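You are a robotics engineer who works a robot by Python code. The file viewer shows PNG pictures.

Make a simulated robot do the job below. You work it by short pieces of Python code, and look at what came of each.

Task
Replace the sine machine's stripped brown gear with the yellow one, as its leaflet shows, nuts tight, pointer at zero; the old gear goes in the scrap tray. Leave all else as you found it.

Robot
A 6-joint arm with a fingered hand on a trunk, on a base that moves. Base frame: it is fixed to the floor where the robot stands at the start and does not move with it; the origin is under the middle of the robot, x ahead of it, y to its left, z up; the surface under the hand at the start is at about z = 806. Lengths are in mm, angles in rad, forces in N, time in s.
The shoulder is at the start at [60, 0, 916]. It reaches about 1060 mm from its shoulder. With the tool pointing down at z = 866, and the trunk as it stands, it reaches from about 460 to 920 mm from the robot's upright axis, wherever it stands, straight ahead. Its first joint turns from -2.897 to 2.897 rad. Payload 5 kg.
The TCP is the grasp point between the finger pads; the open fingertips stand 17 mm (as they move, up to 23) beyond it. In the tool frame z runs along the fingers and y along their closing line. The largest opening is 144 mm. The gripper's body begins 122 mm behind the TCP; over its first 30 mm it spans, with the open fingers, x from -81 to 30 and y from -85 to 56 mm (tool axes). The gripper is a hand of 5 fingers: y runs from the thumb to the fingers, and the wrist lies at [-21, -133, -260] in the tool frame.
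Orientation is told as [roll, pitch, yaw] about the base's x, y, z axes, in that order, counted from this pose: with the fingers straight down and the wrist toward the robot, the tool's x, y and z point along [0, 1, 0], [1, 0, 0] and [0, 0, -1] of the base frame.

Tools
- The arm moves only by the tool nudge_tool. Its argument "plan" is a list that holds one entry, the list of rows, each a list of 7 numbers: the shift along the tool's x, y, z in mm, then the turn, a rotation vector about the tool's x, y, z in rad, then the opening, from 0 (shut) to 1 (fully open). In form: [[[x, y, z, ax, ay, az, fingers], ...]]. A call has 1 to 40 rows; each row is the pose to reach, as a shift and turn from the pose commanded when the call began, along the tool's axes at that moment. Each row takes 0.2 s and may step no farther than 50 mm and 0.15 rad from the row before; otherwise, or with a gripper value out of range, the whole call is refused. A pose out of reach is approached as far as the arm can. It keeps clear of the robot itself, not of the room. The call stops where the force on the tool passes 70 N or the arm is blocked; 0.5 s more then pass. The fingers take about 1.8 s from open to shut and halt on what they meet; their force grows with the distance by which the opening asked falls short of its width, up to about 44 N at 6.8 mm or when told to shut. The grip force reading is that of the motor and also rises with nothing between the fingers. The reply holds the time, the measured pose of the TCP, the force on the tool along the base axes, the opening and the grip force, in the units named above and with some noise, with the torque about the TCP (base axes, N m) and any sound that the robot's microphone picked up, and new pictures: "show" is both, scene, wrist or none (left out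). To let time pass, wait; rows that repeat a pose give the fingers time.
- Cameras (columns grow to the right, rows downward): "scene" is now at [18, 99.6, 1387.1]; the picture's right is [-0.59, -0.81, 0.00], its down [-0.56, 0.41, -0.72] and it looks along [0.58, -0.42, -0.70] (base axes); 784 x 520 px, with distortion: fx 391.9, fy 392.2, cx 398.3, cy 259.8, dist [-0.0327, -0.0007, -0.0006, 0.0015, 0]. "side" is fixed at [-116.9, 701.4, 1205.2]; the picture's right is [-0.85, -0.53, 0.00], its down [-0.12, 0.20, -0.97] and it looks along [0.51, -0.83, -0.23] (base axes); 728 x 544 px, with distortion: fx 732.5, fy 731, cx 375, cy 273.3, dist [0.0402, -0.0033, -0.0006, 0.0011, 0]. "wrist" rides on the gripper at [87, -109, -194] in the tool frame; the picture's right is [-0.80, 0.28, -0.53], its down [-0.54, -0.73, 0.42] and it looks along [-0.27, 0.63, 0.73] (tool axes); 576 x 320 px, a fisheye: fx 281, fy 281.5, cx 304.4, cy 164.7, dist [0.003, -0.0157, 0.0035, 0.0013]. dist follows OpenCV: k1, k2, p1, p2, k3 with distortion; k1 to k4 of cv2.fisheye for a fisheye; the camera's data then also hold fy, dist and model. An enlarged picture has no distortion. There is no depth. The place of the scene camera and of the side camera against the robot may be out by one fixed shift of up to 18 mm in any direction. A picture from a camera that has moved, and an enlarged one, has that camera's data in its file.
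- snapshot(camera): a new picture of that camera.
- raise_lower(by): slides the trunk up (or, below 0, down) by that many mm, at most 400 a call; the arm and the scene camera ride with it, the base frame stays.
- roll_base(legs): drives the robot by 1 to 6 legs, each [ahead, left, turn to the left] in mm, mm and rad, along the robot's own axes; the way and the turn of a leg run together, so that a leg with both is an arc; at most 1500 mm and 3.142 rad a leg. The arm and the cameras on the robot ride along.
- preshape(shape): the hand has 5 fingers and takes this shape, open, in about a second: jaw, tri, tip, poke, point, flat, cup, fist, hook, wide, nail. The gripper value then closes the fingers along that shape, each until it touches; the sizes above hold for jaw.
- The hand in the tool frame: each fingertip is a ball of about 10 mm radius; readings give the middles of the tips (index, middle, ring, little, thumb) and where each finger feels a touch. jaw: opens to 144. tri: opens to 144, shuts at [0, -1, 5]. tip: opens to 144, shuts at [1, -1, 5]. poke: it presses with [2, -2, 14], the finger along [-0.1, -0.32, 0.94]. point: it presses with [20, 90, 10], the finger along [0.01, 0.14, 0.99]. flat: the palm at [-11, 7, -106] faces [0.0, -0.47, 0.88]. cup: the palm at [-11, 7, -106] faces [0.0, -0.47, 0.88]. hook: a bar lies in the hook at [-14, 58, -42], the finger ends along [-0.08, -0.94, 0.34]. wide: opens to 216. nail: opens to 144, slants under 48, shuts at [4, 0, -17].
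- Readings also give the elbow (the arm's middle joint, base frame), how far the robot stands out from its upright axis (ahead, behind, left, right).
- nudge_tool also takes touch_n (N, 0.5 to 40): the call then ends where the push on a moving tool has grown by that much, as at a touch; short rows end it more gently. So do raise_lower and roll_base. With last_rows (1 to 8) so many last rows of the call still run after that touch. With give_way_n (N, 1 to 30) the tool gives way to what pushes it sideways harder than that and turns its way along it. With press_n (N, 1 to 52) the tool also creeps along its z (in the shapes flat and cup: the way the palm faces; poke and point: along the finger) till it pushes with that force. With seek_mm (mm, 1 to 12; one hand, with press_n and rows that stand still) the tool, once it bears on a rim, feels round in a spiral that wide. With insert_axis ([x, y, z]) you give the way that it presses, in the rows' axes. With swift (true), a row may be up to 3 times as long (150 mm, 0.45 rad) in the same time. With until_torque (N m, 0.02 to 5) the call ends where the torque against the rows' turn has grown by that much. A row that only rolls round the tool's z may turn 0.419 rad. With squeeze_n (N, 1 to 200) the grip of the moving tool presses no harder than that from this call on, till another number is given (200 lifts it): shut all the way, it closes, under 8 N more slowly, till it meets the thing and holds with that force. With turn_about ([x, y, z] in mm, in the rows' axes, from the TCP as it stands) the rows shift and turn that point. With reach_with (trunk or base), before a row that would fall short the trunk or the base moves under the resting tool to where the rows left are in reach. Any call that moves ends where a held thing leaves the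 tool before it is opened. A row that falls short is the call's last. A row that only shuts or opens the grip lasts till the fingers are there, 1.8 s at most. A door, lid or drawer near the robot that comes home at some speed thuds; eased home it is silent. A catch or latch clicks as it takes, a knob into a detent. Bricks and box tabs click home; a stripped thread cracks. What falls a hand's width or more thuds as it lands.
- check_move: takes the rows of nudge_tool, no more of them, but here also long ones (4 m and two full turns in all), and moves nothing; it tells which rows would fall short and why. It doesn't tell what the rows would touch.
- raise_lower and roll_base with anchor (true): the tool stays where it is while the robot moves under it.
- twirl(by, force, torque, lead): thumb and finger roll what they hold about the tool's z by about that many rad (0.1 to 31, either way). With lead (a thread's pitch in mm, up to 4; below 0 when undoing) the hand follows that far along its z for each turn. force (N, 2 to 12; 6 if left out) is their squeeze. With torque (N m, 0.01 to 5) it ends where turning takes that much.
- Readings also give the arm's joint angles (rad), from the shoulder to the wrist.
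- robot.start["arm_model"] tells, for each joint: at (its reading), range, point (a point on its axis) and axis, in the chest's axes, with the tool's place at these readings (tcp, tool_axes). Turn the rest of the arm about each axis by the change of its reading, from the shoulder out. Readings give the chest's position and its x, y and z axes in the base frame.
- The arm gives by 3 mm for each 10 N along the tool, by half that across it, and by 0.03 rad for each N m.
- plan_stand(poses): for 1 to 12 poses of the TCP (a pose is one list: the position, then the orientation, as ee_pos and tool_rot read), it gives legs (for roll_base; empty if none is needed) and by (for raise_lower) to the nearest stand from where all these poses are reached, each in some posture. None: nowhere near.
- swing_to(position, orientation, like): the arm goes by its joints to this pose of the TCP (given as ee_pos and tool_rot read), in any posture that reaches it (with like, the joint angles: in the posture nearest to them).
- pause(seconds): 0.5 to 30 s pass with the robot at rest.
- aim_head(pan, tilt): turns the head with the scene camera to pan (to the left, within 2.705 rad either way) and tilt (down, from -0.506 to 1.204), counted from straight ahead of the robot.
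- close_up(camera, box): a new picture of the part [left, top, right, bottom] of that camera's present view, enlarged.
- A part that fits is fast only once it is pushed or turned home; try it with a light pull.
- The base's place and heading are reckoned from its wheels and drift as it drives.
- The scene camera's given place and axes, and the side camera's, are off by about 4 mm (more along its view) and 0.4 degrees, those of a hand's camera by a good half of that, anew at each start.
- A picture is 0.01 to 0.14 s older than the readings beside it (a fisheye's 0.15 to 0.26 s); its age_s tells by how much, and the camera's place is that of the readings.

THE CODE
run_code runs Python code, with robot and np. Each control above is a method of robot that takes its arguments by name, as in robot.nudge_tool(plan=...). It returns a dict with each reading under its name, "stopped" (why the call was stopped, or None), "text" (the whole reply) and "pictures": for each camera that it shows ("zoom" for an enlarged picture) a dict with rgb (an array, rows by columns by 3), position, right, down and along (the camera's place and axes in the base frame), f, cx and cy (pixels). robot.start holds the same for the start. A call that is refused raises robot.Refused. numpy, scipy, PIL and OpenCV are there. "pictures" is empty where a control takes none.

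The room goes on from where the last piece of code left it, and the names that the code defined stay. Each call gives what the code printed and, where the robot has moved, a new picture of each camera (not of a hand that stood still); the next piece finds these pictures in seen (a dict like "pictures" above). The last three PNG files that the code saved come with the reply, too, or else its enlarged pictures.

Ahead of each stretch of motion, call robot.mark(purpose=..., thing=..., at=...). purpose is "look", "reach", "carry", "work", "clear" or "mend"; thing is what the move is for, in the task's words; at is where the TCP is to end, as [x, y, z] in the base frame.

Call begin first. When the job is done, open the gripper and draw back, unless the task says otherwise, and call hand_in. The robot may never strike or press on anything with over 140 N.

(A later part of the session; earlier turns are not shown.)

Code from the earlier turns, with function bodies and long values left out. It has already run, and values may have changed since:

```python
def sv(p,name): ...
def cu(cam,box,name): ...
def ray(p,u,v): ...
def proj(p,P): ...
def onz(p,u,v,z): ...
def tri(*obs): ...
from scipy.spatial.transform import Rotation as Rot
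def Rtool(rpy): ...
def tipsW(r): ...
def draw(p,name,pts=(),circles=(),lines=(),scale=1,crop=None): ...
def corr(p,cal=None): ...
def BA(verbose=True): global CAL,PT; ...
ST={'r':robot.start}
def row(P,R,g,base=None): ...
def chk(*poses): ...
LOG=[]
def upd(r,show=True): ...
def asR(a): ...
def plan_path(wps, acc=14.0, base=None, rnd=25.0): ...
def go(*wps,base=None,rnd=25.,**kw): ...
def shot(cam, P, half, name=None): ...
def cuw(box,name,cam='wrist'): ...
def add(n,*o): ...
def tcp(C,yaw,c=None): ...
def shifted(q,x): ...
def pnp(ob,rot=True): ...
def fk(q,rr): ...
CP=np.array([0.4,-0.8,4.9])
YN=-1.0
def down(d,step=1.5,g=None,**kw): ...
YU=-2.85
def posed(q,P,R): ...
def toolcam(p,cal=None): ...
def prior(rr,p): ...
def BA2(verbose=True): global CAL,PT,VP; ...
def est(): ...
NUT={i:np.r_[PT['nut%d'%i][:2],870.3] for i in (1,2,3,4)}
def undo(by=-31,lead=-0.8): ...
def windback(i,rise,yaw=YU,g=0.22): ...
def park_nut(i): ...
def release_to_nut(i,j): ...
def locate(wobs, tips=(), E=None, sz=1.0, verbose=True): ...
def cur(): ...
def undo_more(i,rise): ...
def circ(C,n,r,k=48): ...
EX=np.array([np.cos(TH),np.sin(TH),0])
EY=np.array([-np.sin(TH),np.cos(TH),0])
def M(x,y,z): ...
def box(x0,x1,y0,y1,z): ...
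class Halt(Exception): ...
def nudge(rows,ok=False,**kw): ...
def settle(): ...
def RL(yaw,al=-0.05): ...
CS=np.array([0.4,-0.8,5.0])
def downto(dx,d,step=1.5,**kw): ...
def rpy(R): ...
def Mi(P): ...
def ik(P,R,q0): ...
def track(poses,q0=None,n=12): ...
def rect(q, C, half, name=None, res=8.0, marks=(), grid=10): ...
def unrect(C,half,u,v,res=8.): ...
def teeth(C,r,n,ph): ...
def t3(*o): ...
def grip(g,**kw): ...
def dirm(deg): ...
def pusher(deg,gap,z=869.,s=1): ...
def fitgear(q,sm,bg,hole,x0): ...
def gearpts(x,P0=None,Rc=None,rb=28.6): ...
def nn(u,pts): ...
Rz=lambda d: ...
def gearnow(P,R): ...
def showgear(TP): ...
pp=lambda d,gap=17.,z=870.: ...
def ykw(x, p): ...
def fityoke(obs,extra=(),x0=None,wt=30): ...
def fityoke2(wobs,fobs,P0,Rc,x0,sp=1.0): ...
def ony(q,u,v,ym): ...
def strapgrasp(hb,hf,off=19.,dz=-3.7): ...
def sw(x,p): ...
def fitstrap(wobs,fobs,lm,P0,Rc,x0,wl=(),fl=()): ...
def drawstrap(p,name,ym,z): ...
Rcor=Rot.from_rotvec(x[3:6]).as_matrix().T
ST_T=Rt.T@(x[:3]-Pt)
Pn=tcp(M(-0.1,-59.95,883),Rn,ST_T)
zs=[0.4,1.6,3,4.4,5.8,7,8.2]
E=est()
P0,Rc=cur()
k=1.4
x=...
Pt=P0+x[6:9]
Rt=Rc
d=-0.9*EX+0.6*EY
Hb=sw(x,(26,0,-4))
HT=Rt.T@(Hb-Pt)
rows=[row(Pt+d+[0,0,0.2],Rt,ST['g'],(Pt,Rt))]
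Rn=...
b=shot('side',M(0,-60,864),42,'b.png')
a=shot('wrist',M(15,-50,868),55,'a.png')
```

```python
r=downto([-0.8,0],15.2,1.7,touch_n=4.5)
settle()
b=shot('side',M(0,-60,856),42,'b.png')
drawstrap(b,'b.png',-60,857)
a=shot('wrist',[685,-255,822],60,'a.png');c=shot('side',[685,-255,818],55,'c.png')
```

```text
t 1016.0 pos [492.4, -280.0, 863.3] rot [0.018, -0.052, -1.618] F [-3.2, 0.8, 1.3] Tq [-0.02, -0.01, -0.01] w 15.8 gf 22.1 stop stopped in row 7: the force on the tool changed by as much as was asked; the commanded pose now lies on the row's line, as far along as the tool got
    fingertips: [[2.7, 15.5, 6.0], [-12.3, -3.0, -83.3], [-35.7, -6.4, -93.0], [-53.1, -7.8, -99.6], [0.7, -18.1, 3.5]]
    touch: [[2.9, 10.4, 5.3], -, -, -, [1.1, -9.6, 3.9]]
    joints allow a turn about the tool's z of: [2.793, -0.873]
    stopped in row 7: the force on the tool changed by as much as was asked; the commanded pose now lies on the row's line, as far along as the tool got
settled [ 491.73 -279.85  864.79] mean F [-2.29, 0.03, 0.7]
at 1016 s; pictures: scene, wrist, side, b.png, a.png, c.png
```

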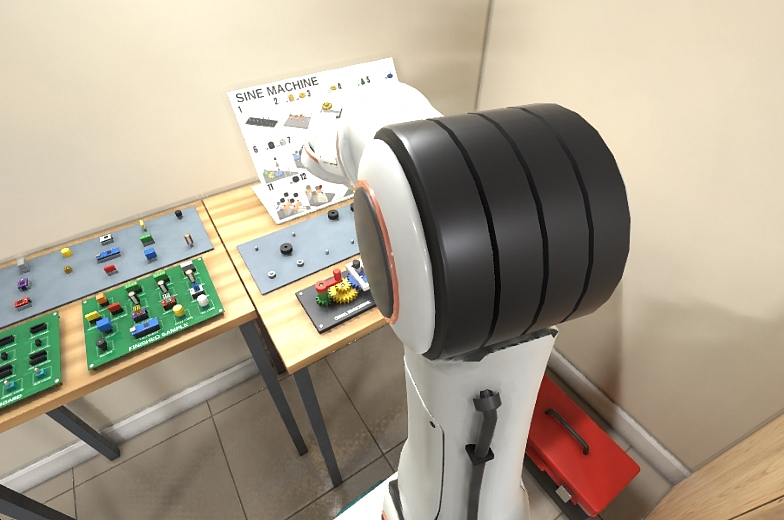

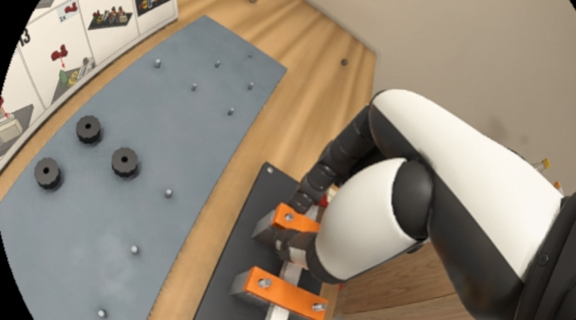

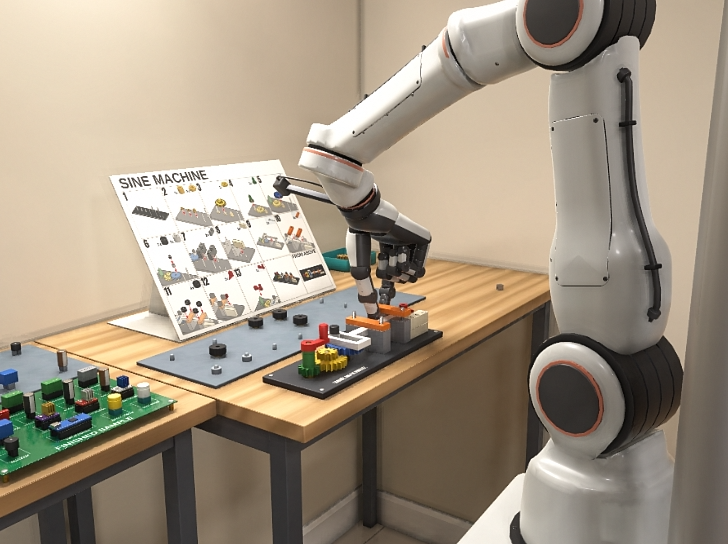

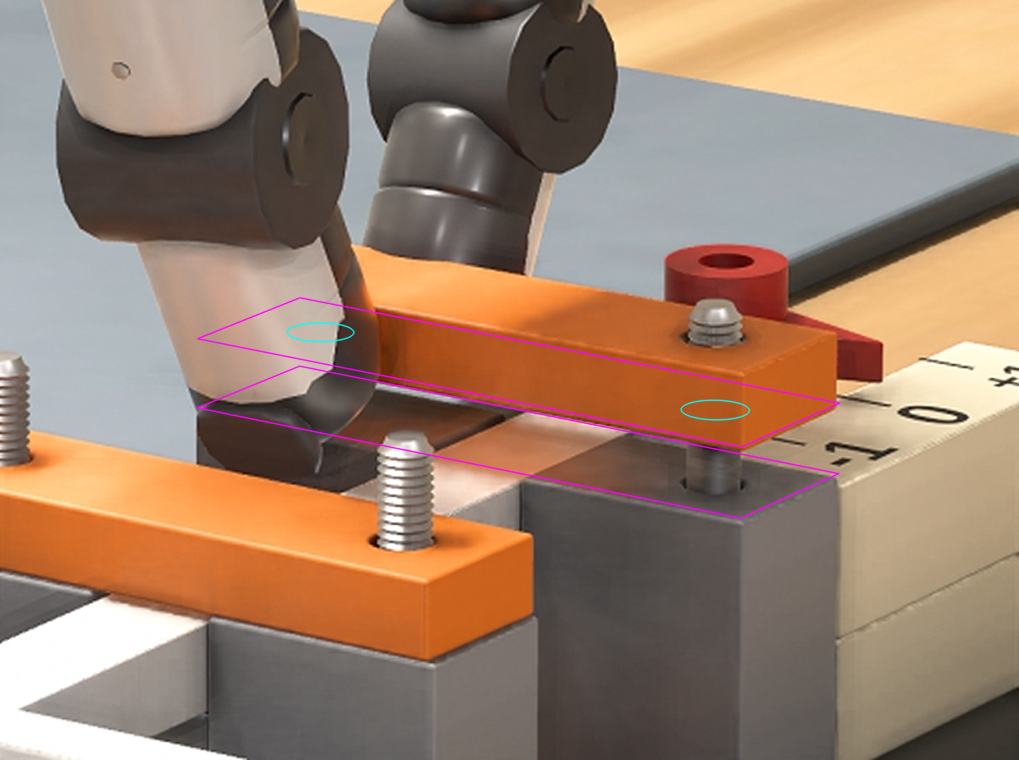

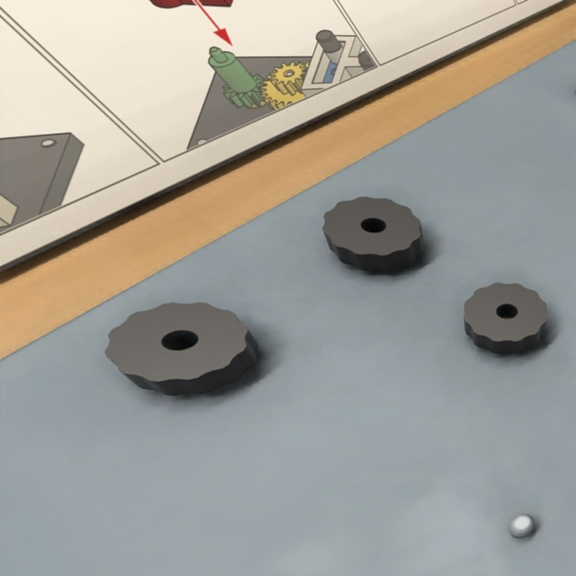

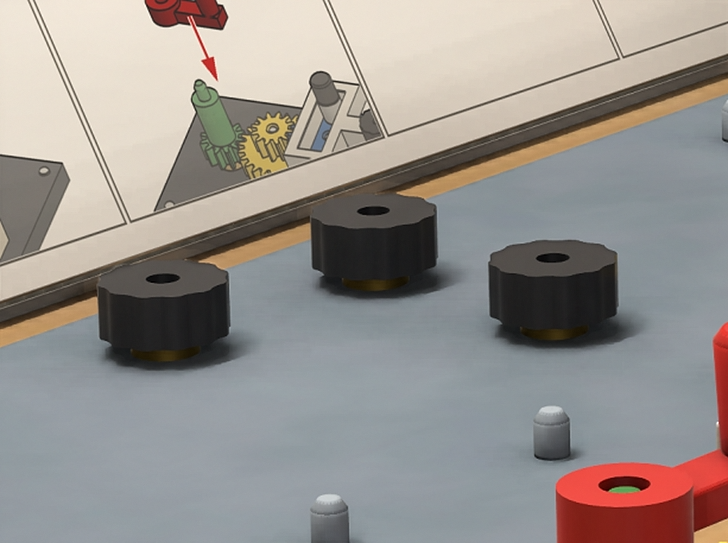

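```python
NP={}
qc=corr(c)
for n,(u,v) in {'D':(162,278),'B':(373,211),'A':(552,258)}.items(): NP[n]=onz(qc,u,v,822.2)
P0,Rc=cur();qq=posed(toolcam(a),P0,Rc)
for n,(u,v),(u2,v2) in (('D',(162,278),(179,340)),('B',(373,211),(373,225)),('A',(552,258),(507,311))): print(n,NP[n],tri((qc,u,v),(qq,u2,v2)))
Hb=M(26,-60,859.5);HT=Rc.T@(Hb-P0);d=-0.6*EX
rows=[]
for i,z in enumerate([0.3,1,2,3.2,4.4,5.6,6.6,7.4]):
    f=min(1,(i+1)/3);Rn=Rot.from_rotvec([0,-0.04*f,0]).as_matrix()@Rc
    rows.append(row(tcp(Hb+d*f-[0,0,z],Rn,HT),Rn,ST['g'],(P0,Rc)))
r=nudge(rows,touch_n=5)
settle()
b=shot('side',M(0,-60,856),42,'b.png');a=shot('wrist',M(15,-50,860),55,'a.png')
drawstrap(b,'b.png',-60,857)
```

```text
D [ 706.69 -218.75  822.2 ] (array([ 707.41, -219.26,  822.  ]), array([0.21, 0.21]))
B [ 701.46 -277.81  822.2 ] (array([ 702.47, -278.88,  821.78]), array([0.08, 0.08]))
A [ 650.21 -271.38  822.2 ] (array([ 650.33, -271.7 ,  822.11]), array([0.1, 0.1]))
t 1018.1 pos [493.5, -279.3, 862.9] rot [0.055, -0.053, -1.62] F [0.1, -1.4, 1.6] Tq [-0.06, 0.0, 0.0] w 15.9 gf 22.1 stop stopped in row 5: the force on the tool changed by as much as was asked; the commanded pose now lies on the row's line, as far along as the tool got
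    fingertips: [[2.7, 15.5, 6.0], [-12.3, -3.0, -83.3], [-35.7, -6.4, -93.0], [-53.1, -7.8, -99.6], [0.7, -18.2, 3.2]]
    touch: [[3.2, 10.2, 5.3], -, -, -, [2.1, -10.0, 4.5]]
    joints allow a turn about the tool's z of: [2.793, -0.698]
    stopped in row 5: the force on the tool changed by as much as was asked; the commanded pose now lies on the row's line, as far along as the tool got
settled [ 491.88 -279.46  864.88] mean F [-0.17, -1.57, 1.4]
at 1019 s; pictures: scene, wrist, side, a.png, b.png
```

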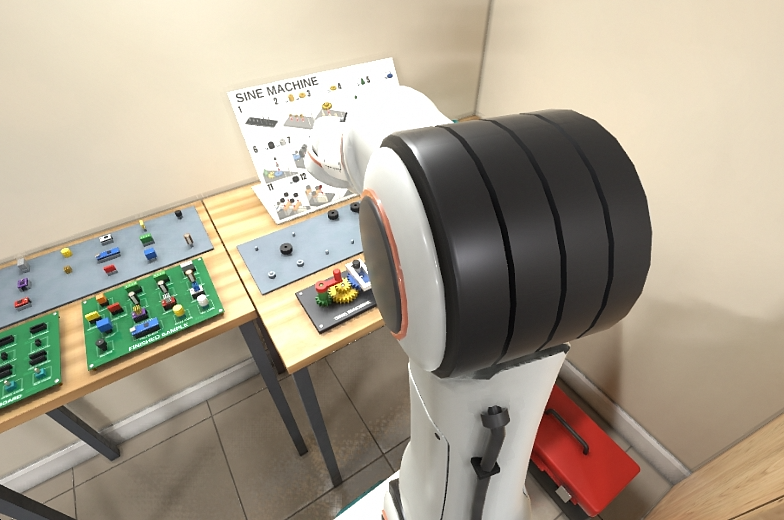

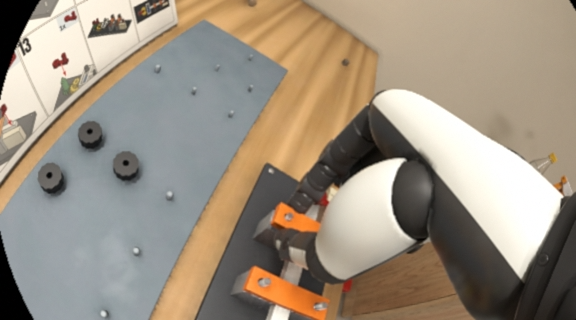

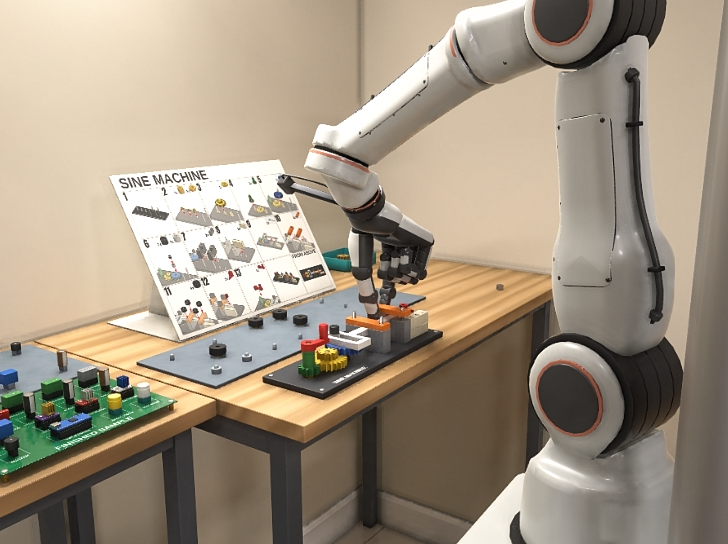

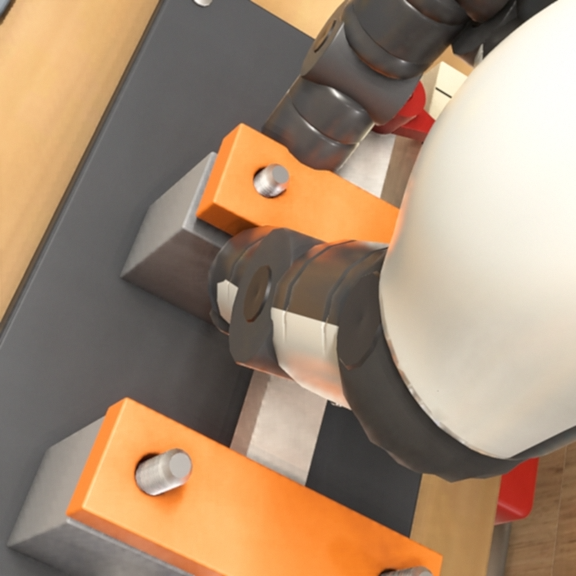

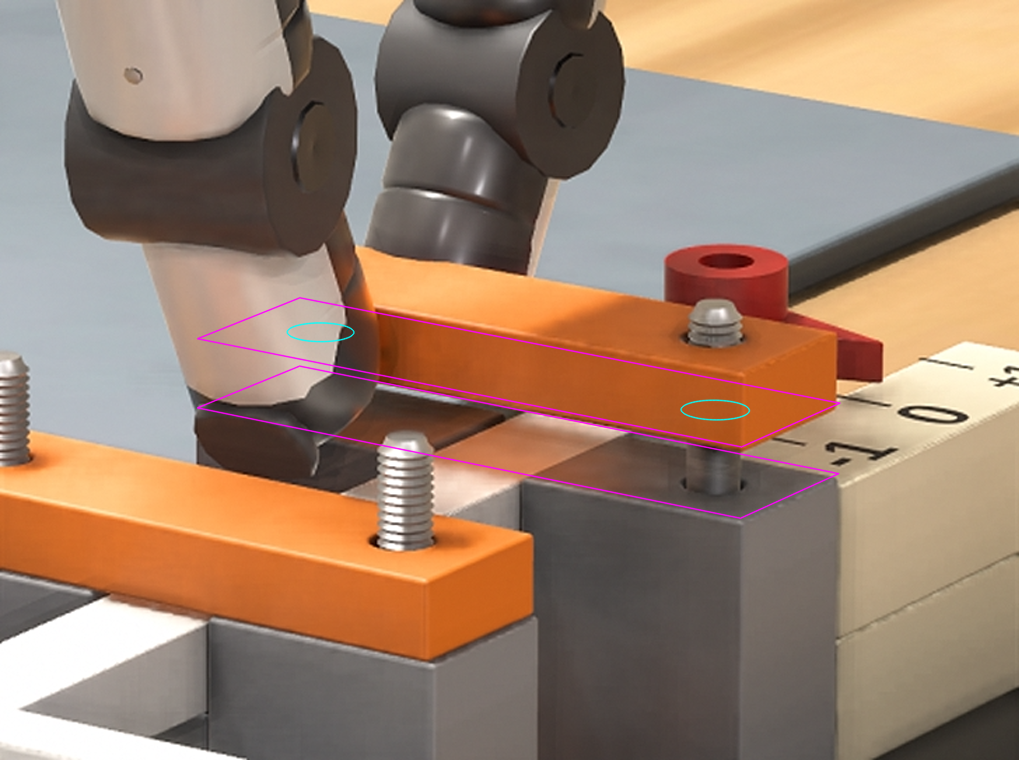

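```python
E=est();P0,Rc=cur();k=1.4
x=fitstrap([(a,(26,0,0),270,181),(a,(36,-10,0),242,123),(a,(36,10,0),214,204),(a,(36,-10,-8.3),222,138),(a,(36,10,-8.3),196,215)],
 [(b,(-26,0,0),713/k,339/k),(b,(-36,10,0),744/k,373/k),(b,(-36,-10,0),836/k,332/k),(b,(-36,10,-8.3),744/k,446/k),(b,(-36,-10,-8.3),836/k,405/k)],
 [(a,PT['stud2'],180,465),(a,PT['stud4'],277,177),(a,M(35.5,-70,848.5),213,152),(a,M(35.5,-50,848.5),187,231)],P0,Rc,np.r_[M(0,-60,864),0,0,0],
 wl=[(a,(-10,0),398,207)],fl=[(b,(10,0),378/k,308/k),(b,(10,-8.3),380/k,383/k),(b,(-10,0),360/k,249/k)])
c=shot('side',M(-26,-60,858),16,'c.png');a2=shot('wrist',M(26,-60,864),16,'a.png')
b2=shot('side',M(-26,0,858),16,'b.png')
print(ony(corr(c),364,271,-60))
```

```text
[474.867, -280.051, 864.401, 0.013, 0.004, 0.023, 0.105, -0.054, 0.588, -0.0, -0.001, -0.0, 35.557] [ 0.1 -0.   0.6 -0.1 -0.3 -0.2 -0.1  0.7  0.6  3.   0.3  1.3  0.1 -2.6 -2.  -2.9  0.9 -0.8 -0.2 -0.7 -1.5  2.1  0.2  0.1  1.3  1.1 -0.1 -0.1 -0.
  1.  -0.1 -0.7  0.6  0.4  0.1  0.3 -0.4 -1.  -0.7]
holes (bottom) [ 26.75 -60.   856.28] [-25.24 -61.2  856.53]
[-26.35 -60.   857.92]
at 1019 s; pictures: c.png, a.png, b.png
```

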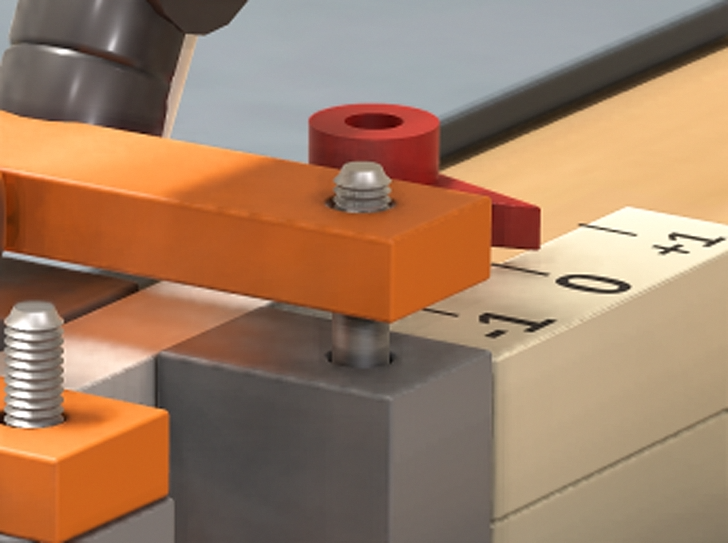

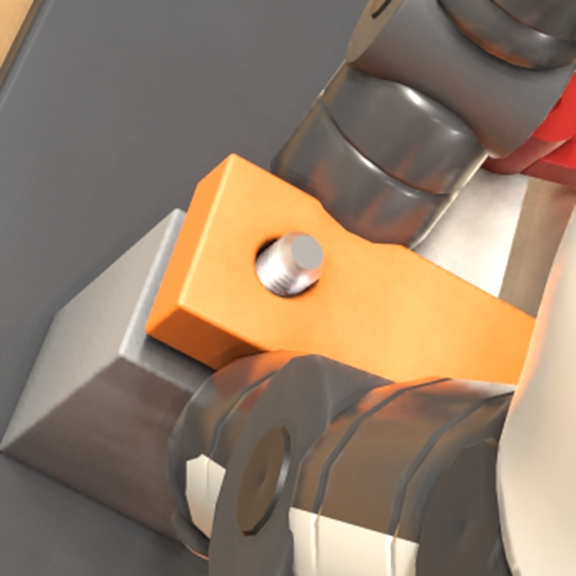

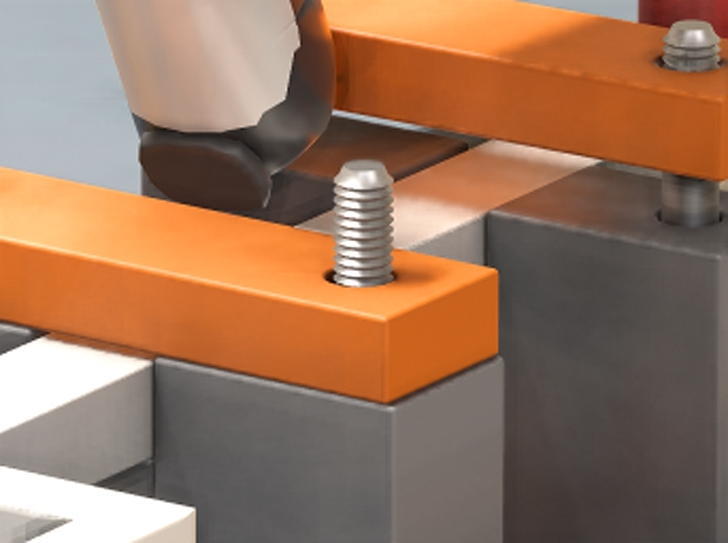

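```python
Pt=P0+x[6:9];OFF=Pt-E[0];Rt=Rc
Hb=sw(x,(26,0,-6));HT=Rt.T@(Hb-Pt);d=-0.95*EX-0.1*EY
Rn=Rot.from_rotvec([-0.008,0,-0.024]).as_matrix()@Rt
rows=[row(tcp(Hb+d*0.5+[0,0,0.8],Rn,HT),Rn,ST['g'],(Pt,Rt))]
for z in [-0.8,0.2,1.3,2.5,3.8,5.1,6.4,7.6,8.5]:
    rows.append(row(tcp(Hb+d-[0,0,z],Rn,HT),Rn,ST['g'],(Pt,Rt)))
r=nudge(rows,touch_n=5)
settle()
b=shot('side',M(0,-60,856),42,'b.png');a=shot('wrist',M(15,-50,860),55,'a.png')
drawstrap(b,'b.png',-60,857)
```

```text
t 1020.6 pos [490.9, -279.0, 862.9] rot [0.06, -0.054, -1.644] F [-1.6, -0.4, 0.9] Tq [-0.01, 0.03, 0.03] w 15.9 gf 21.9 stop stopped in row 7: the force on the tool changed by as much as was asked; the commanded pose now lies on the row's line, as far along as the tool got
    fingertips: [[2.7, 15.5, 6.0], [-12.3, -3.0, -83.3], [-35.7, -6.4, -93.0], [-53.1, -7.8, -99.6], [2.3, -18.3, 3.0]]
    touch: [[4.0, 10.3, 5.8], -, -, -, [2.2, -10.3, 4.2]]
    joints allow a turn about the tool's z of: [2.793, -0.873]
    stopped in row 7: the force on the tool changed by as much as was asked; the commanded pose now lies on the row's line, as far along as the tool got
settled [ 490.31 -278.88  864.88] mean F [-0.56, -1.22, 0.79]
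at 1021 s; pictures: scene, wrist, side, a.png, b.png
```

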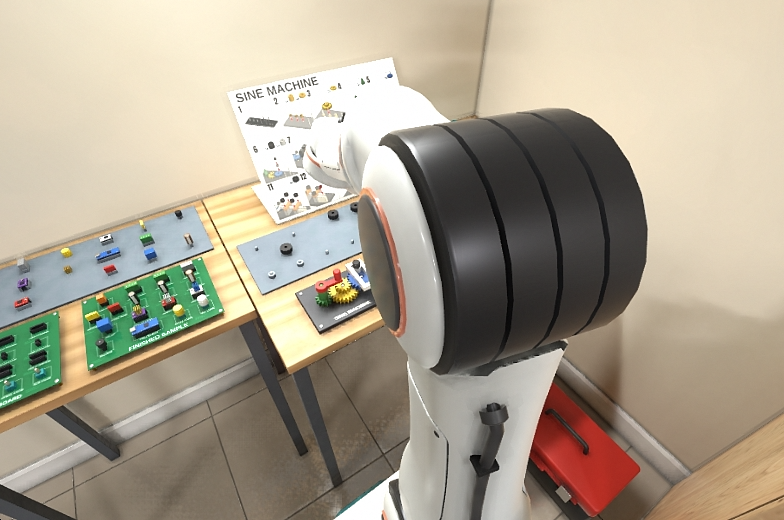

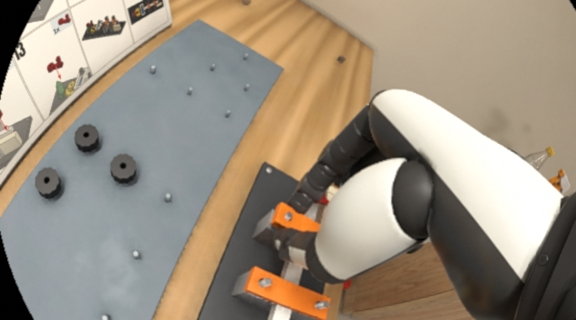

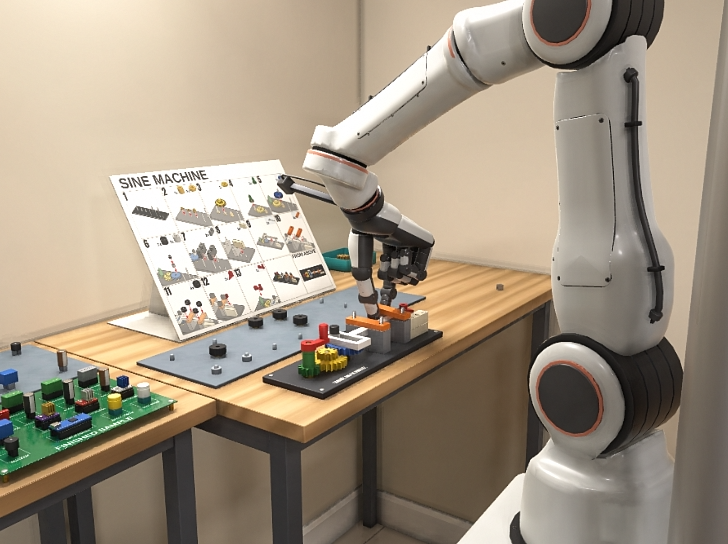

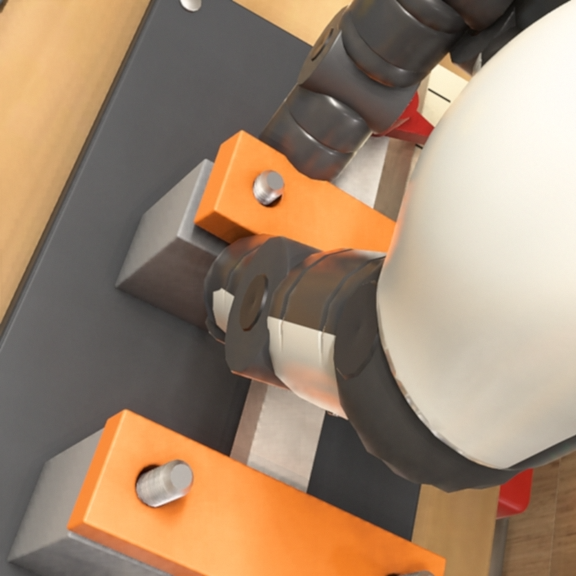

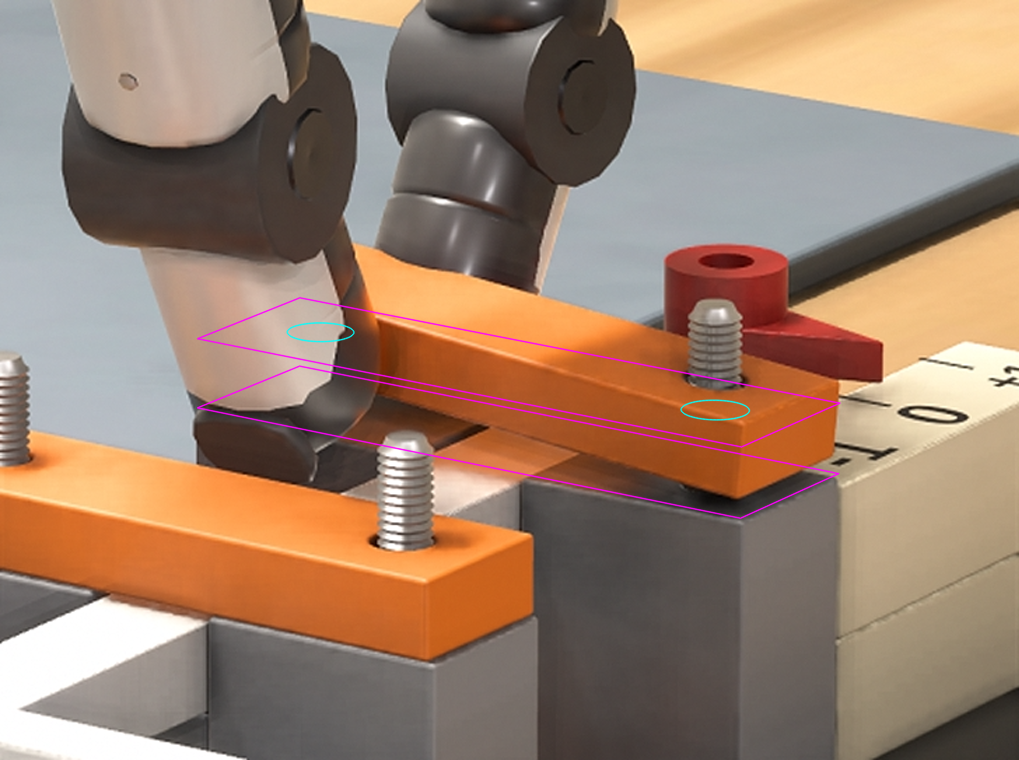

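```python
E=est();P0,Rc=cur();k=1.4
a2=shot('wrist',M(26,-60,864),16)
qq=posed(toolcam(a),P0,Rc)
x=fitstrap([(a,(26,0,0),267,190),(a,(36,-10,0),243,130),(a,(36,10,0),214,210),(a,(36,-10,-8.3),219,146),(a,(36,10,-8.3),193,222)],
 [(b,(-26,0,0),717/k,381/k),(b,(-36,10,0),742/k,423/k),(b,(-36,-10,0),838/k,381/k),(b,(-36,10,-8.3),736/k,498/k),(b,(-36,-10,-8.3),834/k,456/k)],
 [(a,PT['stud2'],181,476),(a,M(35.5,-70,848.5),206,158),(a,M(35.5,-50,848.5),177,237)],P0,Rc,np.r_[M(0,-60,862),0,-0.09,0],
 wl=[(a,(-10,0),394,220)],fl=[(b,(10,0),378/k,319/k),(b,(10,-8.3),381/k,393/k),(b,(-10,0),358/k,243/k)])
q2=posed(toolcam(a2),P0+x[6:9],Rot.from_rotvec(x[9:12]).as_matrix()@Rc)
draw(q2,'a.png',pts=[PT['stud4']],lines=[[sw(x,(26+3.6*np.cos(t),3.6*np.sin(t),0)) for t in np.linspace(0,6.3,40)]],circles=[(np.r_[PT['stud4'][:2],865.5],3),(PT['stud4'],1.8)],scale=1.6)
print(Mi(sw(x,(26,0,0))),Mi(sw(x,(-26,0,0))))
```

```text
[473.735, -279.256, 862.357, 0.011, -0.084, 0.005, 0.335, -0.549, -0.313, -0.001, -0.0, -0.001, 35.533] [ 0.2 -0.3 -0.3 -0.3 -0.1 -0.4 -0.2 -0.2  0.1  0.5  0.1  0.6 -0.6 -1.3  0.5 -1.6 -0.2 -0.1  0.1  2.1 -1.8  0.5  0.9  0.2  0.2  0.3  0.3  0.9  0.7
 -0.2 -0.6 -0.5 -0.6  1.  -0.6 -0.5  0.4]
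holes (bottom) [ 26.21 -59.73 856.56] [-25.61 -59.95 852.21]
[ 25.54 -59.85 864.54] [-26.28 -60.06 860.18]
at 1021 s; pictures: a.png
```

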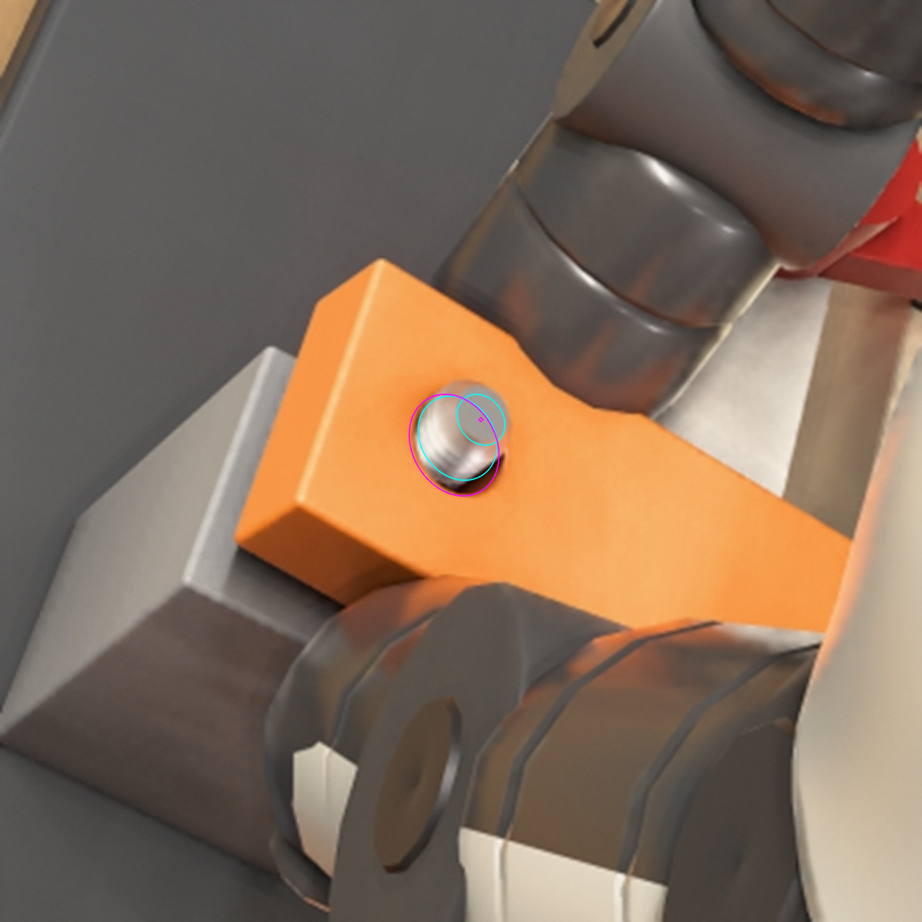

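```python
Pt=P0+x[6:9];OFF=Pt-E[0];Rt=Rc
Hb=sw(x,(26,0,-6));HT=Rt.T@(Hb-Pt);d=-0.1*EX-1.0*EY
rows=[]
for f,z in [(0.5,-0.2),(1,0),(1,0.8),(1,1.8),(1,3),(1,4.3),(1,5.6),(1,6.9),(1,8),(1,8.6)]:
    Rn=Rot.from_rotvec([0,0.06*min(1,max(z,0)/5.6),-0.008*f]).as_matrix()@Rt
    rows.append(row(tcp(Hb+d*f-[0,0,z],Rn,HT),Rn,ST['g'],(Pt,Rt)))
r=nudge(rows,touch_n=5)
settle()
b=shot('side',M(0,-60,856),42,'b.png');a=shot('wrist',M(15,-50,860),55,'a.png')
drawstrap(b,'b.png',-60,857)
```

```text
t 1023.9 pos [492.8, -281.0, 855.5] rot [0.001, -0.061, -1.65] F [1.2, 0.1, 0.6] Tq [-0.02, 0.03, 0.01] w 15.9 gf 22.2 stop stopped in row 10: the force on the tool changed by as much as was asked; the commanded pose now lies on the row's line, as far along as the tool got
    fingertips: [[2.7, 15.5, 6.0], [-12.3, -3.0, -83.3], [-35.7, -6.4, -93.0], [-53.1, -7.8, -99.6], [2.3, -18.3, 3.0]]
    touch: [[2.7, 10.4, 4.9], -, -, -, [1.6, -10.1, 4.1]]
    joints allow a turn about the tool's z of: [2.793, -0.873]
    stopped in row 10: the force on the tool changed by as much as was asked; the commanded pose now lies on the row's line, as far along as the tool got
settled [ 491.47 -281.09  857.77] mean F [0.37, -0.98, 0.9]
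at 1024 s; pictures: scene, wrist, side, a.png, b.png
```

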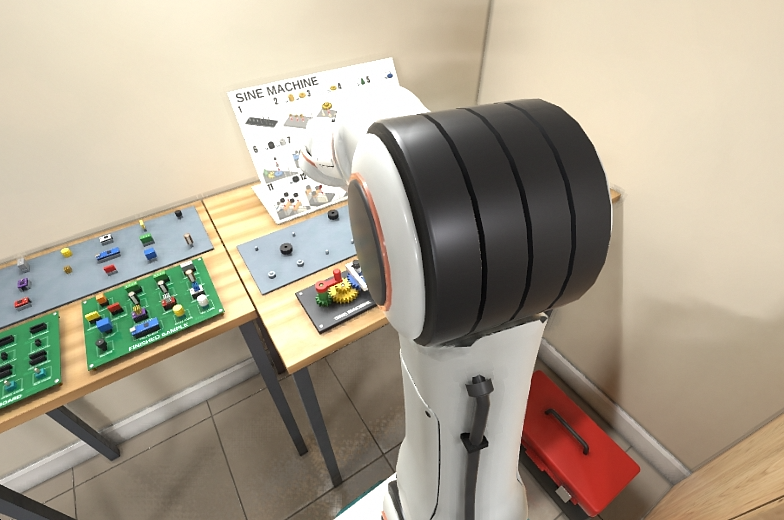

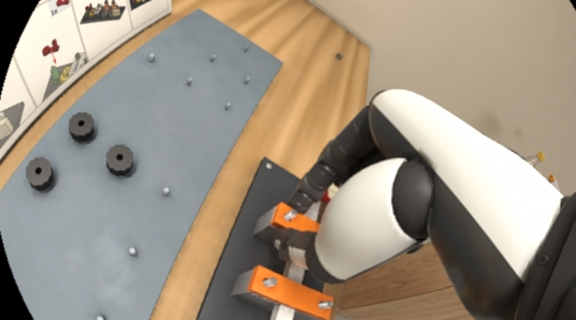

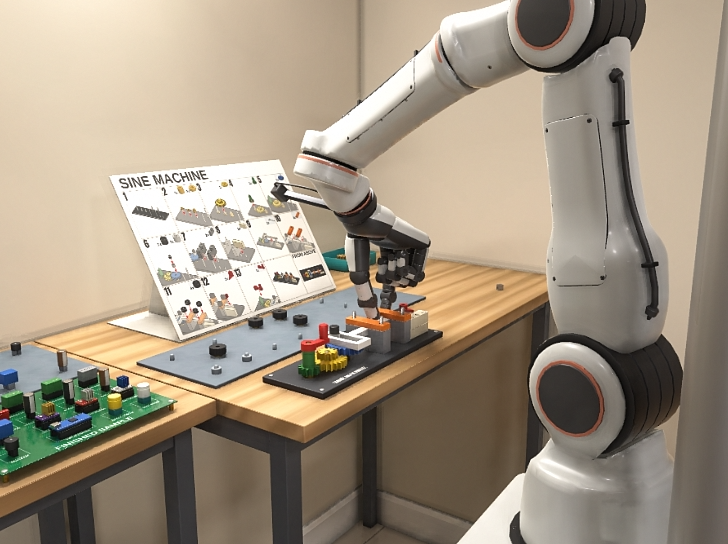

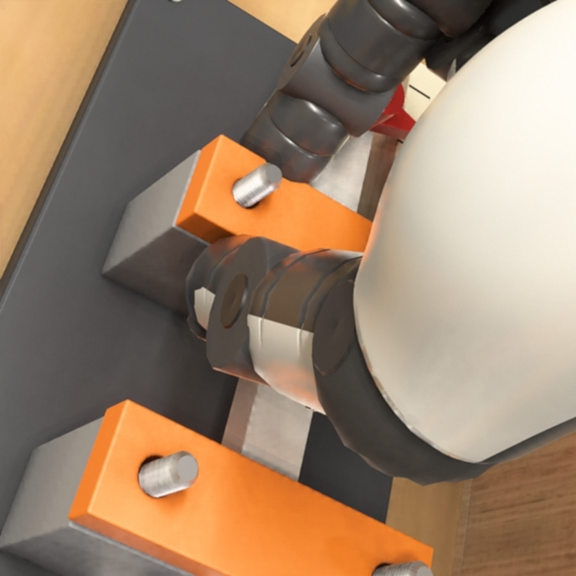

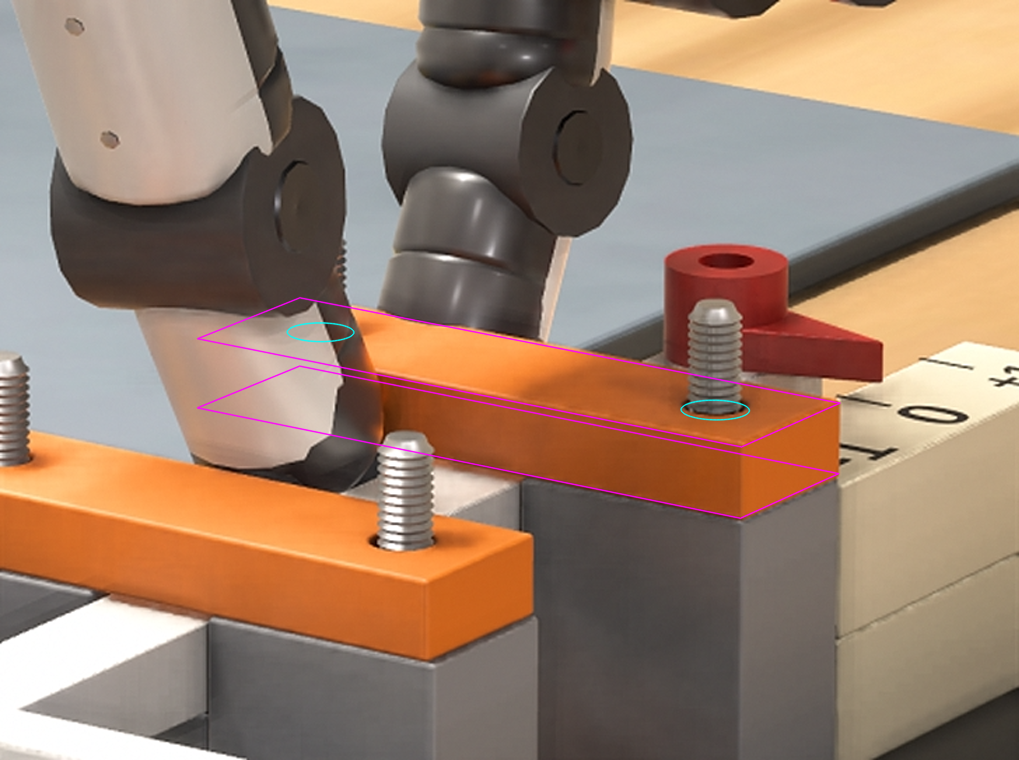

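```python
for i,l in enumerate(LOG):
    t=l['text']
    if 'rolled' in t or 'stroke' in t:
        pv=LOG[i-1]
        print(i,'from',pv['clock'],pv['ee_pos'],pv['tool_rot'],'-> ',l['clock'],l['ee_pos'],l['tool_rot'],'w',l['width'],'F',l['contact_force'],l['wrist_torque'])
        print('     ',[s for s in t.split('\n') if 'roll' in s or 'stroke' in s or 'sound' in s or 'heard' in s])
print(NUT,CP,CS,YU,YN)
print([ (l['clock'],s) for l in LOG for s in l['text'].split('\n') if 'sound' in s or 'heard' in s or 'click' in s or 'thud' in s])
```

```text
4 from 5.3 [451.2, -216.5, 872.6] [-0.003, 0.002, -0.834] ->  62.7 [450.8, -219.8, 876.4] [-0.008, -0.002, -2.931] w 27.2 F [0.1, 0.6, 0.8] [-0.03, -0.04, 0.03]
      ['fingers rolled: -6.283', 'strokes: 5']
5 from 62.7 [450.8, -219.8, 876.4] [-0.008, -0.002, -2.931] ->  134.0 [451.8, -219.8, 876.6] [-0.014, 0.01, -1.008] w 30.2 F [-0.6, -0.6, 0.1] [-0.05, -0.02, -0.01]
      ['fingers rolled: -10.297', 'strokes: 7']
6 from 134.0 [451.8, -219.8, 876.6] [-0.014, 0.01, -1.008] ->  200.5 [451.0, -219.4, 879.2] [-0.029, 0.016, -1.007] w 26.9 F [0.4, 0.6, 0.3] [0.04, 0.02, 0.01]
      ['fingers rolled: -8.378', 'strokes: 6']
8 from 201.6 [451.7, -217.3, 879.1] [-0.004, -0.002, -1.007] ->  218.7 [450.5, -220.4, 885.5] [-0.005, 0.002, -1.002] w 20.5 F [-1.0, -0.8, 0.2] [0.02, 0.02, -0.02]
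      ['fingers rolled: -2.094', 'strokes: 2']
14 from 230.1 [501.5, -220.4, 875.9] [-0.002, 0.001, -2.854] ->  274.0 [503.3, -223.0, 885.7] [-0.019, 0.004, -1.099] w 15.5 F [0.2, -1.8, -0.7] [0.0, -0.01, 0.02]
      ['fingers rolled: -6.981', 'strokes: 5']
16 from 278.7 [503.0, -218.2, 873.9] [0.0, -0.002, -2.847] ->  347.1 [504.6, -221.3, 875.1] [-0.019, 0.005, -1.097] w 26.3 F [0.7, 0.2, -0.5] [-0.01, 0.01, 0.02]
      ['fingers rolled: -10.123', 'strokes: 7']
18 from 350.5 [502.8, -221.0, 875.5] [-0.002, 0.002, -2.856] ->  417.9 [501.4, -219.9, 883.3] [-0.021, 0.0, -1.087] w 21.6 F [-0.1, 0.0, -0.8] [-0.03, -0.01, -0.01]
      ['fingers rolled: -10.123', 'strokes: 7']
25 from 428.8 [501.3, -280.1, 872.9] [-0.003, -0.003, -2.848] ->  499.3 [501.4, -279.3, 875.3] [-0.018, 0.012, -1.1] w 25.5 F [0.2, 0.1, 0.5] [0.03, 0.0, -0.01]
      ['fingers rolled: -10.123', 'strokes: 7']
27 from 502.5 [500.7, -278.2, 874.7] [0.002, -0.001, -2.857] ->  573.9 [500.1, -280.1, 876.6] [-0.016, -0.003, -1.082] w 28.6 F [-1.1, 0.9, -0.9] [-0.01, 0.0, 0.0]
      ['fingers rolled: -10.123', 'strokes: 7']
29 from 577.1 [500.9, -279.9, 874.7] [-0.003, 0.001, -2.853] ->  622.2 [499.8, -280.6, 883.7] [-0.016, 0.003, -1.102] w 17.9 F [0.5, 0.2, 1.1] [-0.02, 0.05, -0.02]
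      ['fingers rolled: -6.981', 'strokes: 5']
36 from 633.1 [448.9, -279.1, 873.5] [0.0, -0.001, -2.855] ->  702.9 [448.1, -278.8, 877.1] [-0.012, 0.005, -1.1] w 28.0 F [0.6, 0.1, -1.2] [0.03, -0.04, 0.01]
      ['fingers rolled: -14.312', 'strokes: 6']
38 from 706.2 [447.5, -276.8, 875.4] [0.006, -0.002, -2.855] ->  756.9 [448.6, -278.4, 885.8] [-0.021, -0.008, -1.102] w 22.3 F [-0.3, 0.3, 0.4] [0.01, 0.02, 0.03]
      ['fingers rolled: -11.17', 'strokes: 5']
{1: array([ 450.74, -218.28,  870.3 ]), 2: array([ 502.55, -220.46,  870.3 ]), 3: array([ 448.14, -278.24,  870.3 ]), 4: array([ 499.88, -280.26,  870.3 ])} [ 0.4 -0.8  4.9] [ 0.4 -0.8  5. ] -2.85 -1.0
[]
at 1024 s; pictures: none, as the robot has not moved
```

```python
NP={'D':np.array([707.4,-219.3,822.0]),'B':np.array([702.3,-278.7,821.9]),'A':np.array([650.3,-271.7,822.1]),'C':np.array(PT['Cn'])}
RN=RL(-0.95)
def nutpose(n): return tcp(NP[n]-[0,0,3.2],RN,CS)
Pn=nutpose('A');print(Pn)
P0,Rc=cur()
robot.mark(purpose='clear',thing='right strap',at=[float(P0[0]),float(P0[1]),895])
grip(0.21)
robot.mark(purpose='reach',thing='nut',at=[float(v) for v in Pn])
P0,Rc=cur()
go((P0+[0,0,33],None,None,12),(P0+[35,0,40],None,None,24),(Pn+[-20,0,50],RN,0.25,30),(Pn+[0,0,22],RN,0.25,14),rnd=14)
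settle()
b=shot('side',NP['A']+[0,0,8],40,'b.png');a=shot('wrist',NP['A']+[15,15,0],60,'a.png');c=shot('side',M(0,-40,856),55,'c.png')
P0,Rc=cur();qq=posed(toolcam(a),P0,Rc);print({n:proj(qq,p) for n,p in NP.items()})
```

```text
[ 650.29 -272.38  823.93]
t 1025.9 pos [492.8, -280.8, 855.4] rot [0.001, -0.061, -1.651] F [-0.3, 0.4, 1.4] Tq [-0.02, 0.01, 0.01] w 29.7 gf 0.1 stop None
    mean force: [0.32, -0.6, 0.02]
    fingertips: [[0.0, 24.8, 6.3], [-11.7, -5.4, -68.6], [-35.7, -8.7, -80.9], [-52.8, -11.5, -89.0], [0.7, -26.3, 4.5]]
    joints allow a turn about the tool's z of: [2.793, -0.873]
t 1030.2 pos [650.3, -271.9, 842.8] rot [-0.004, -0.047, -0.952] F [0.6, -1.1, -0.3] Tq [0.02, -0.03, 0.0] w 35.1 gf 0.0 stop None
    fingertips: [[-0.1, 27.1, 6.0], [-11.7, -4.6, -66.5], [-35.9, -9.5, -78.6], [-51.8, -11.8, -88.1], [0.5, -28.3, 4.1]]
    joints allow a turn about the tool's z of: [1.92, -0.349]
settled [ 649.49 -271.9   845.08] mean F [0.18, -0.05, 0.14]
{'D': array([ 72.59, 151.96]), 'B': array([303.5 ,  90.41]), 'A': array([385.04, 288.42]), 'C': array([-912.41,  917.51])}
at 1031 s; pictures: scene, wrist, side, b.png, a.png, c.png
```

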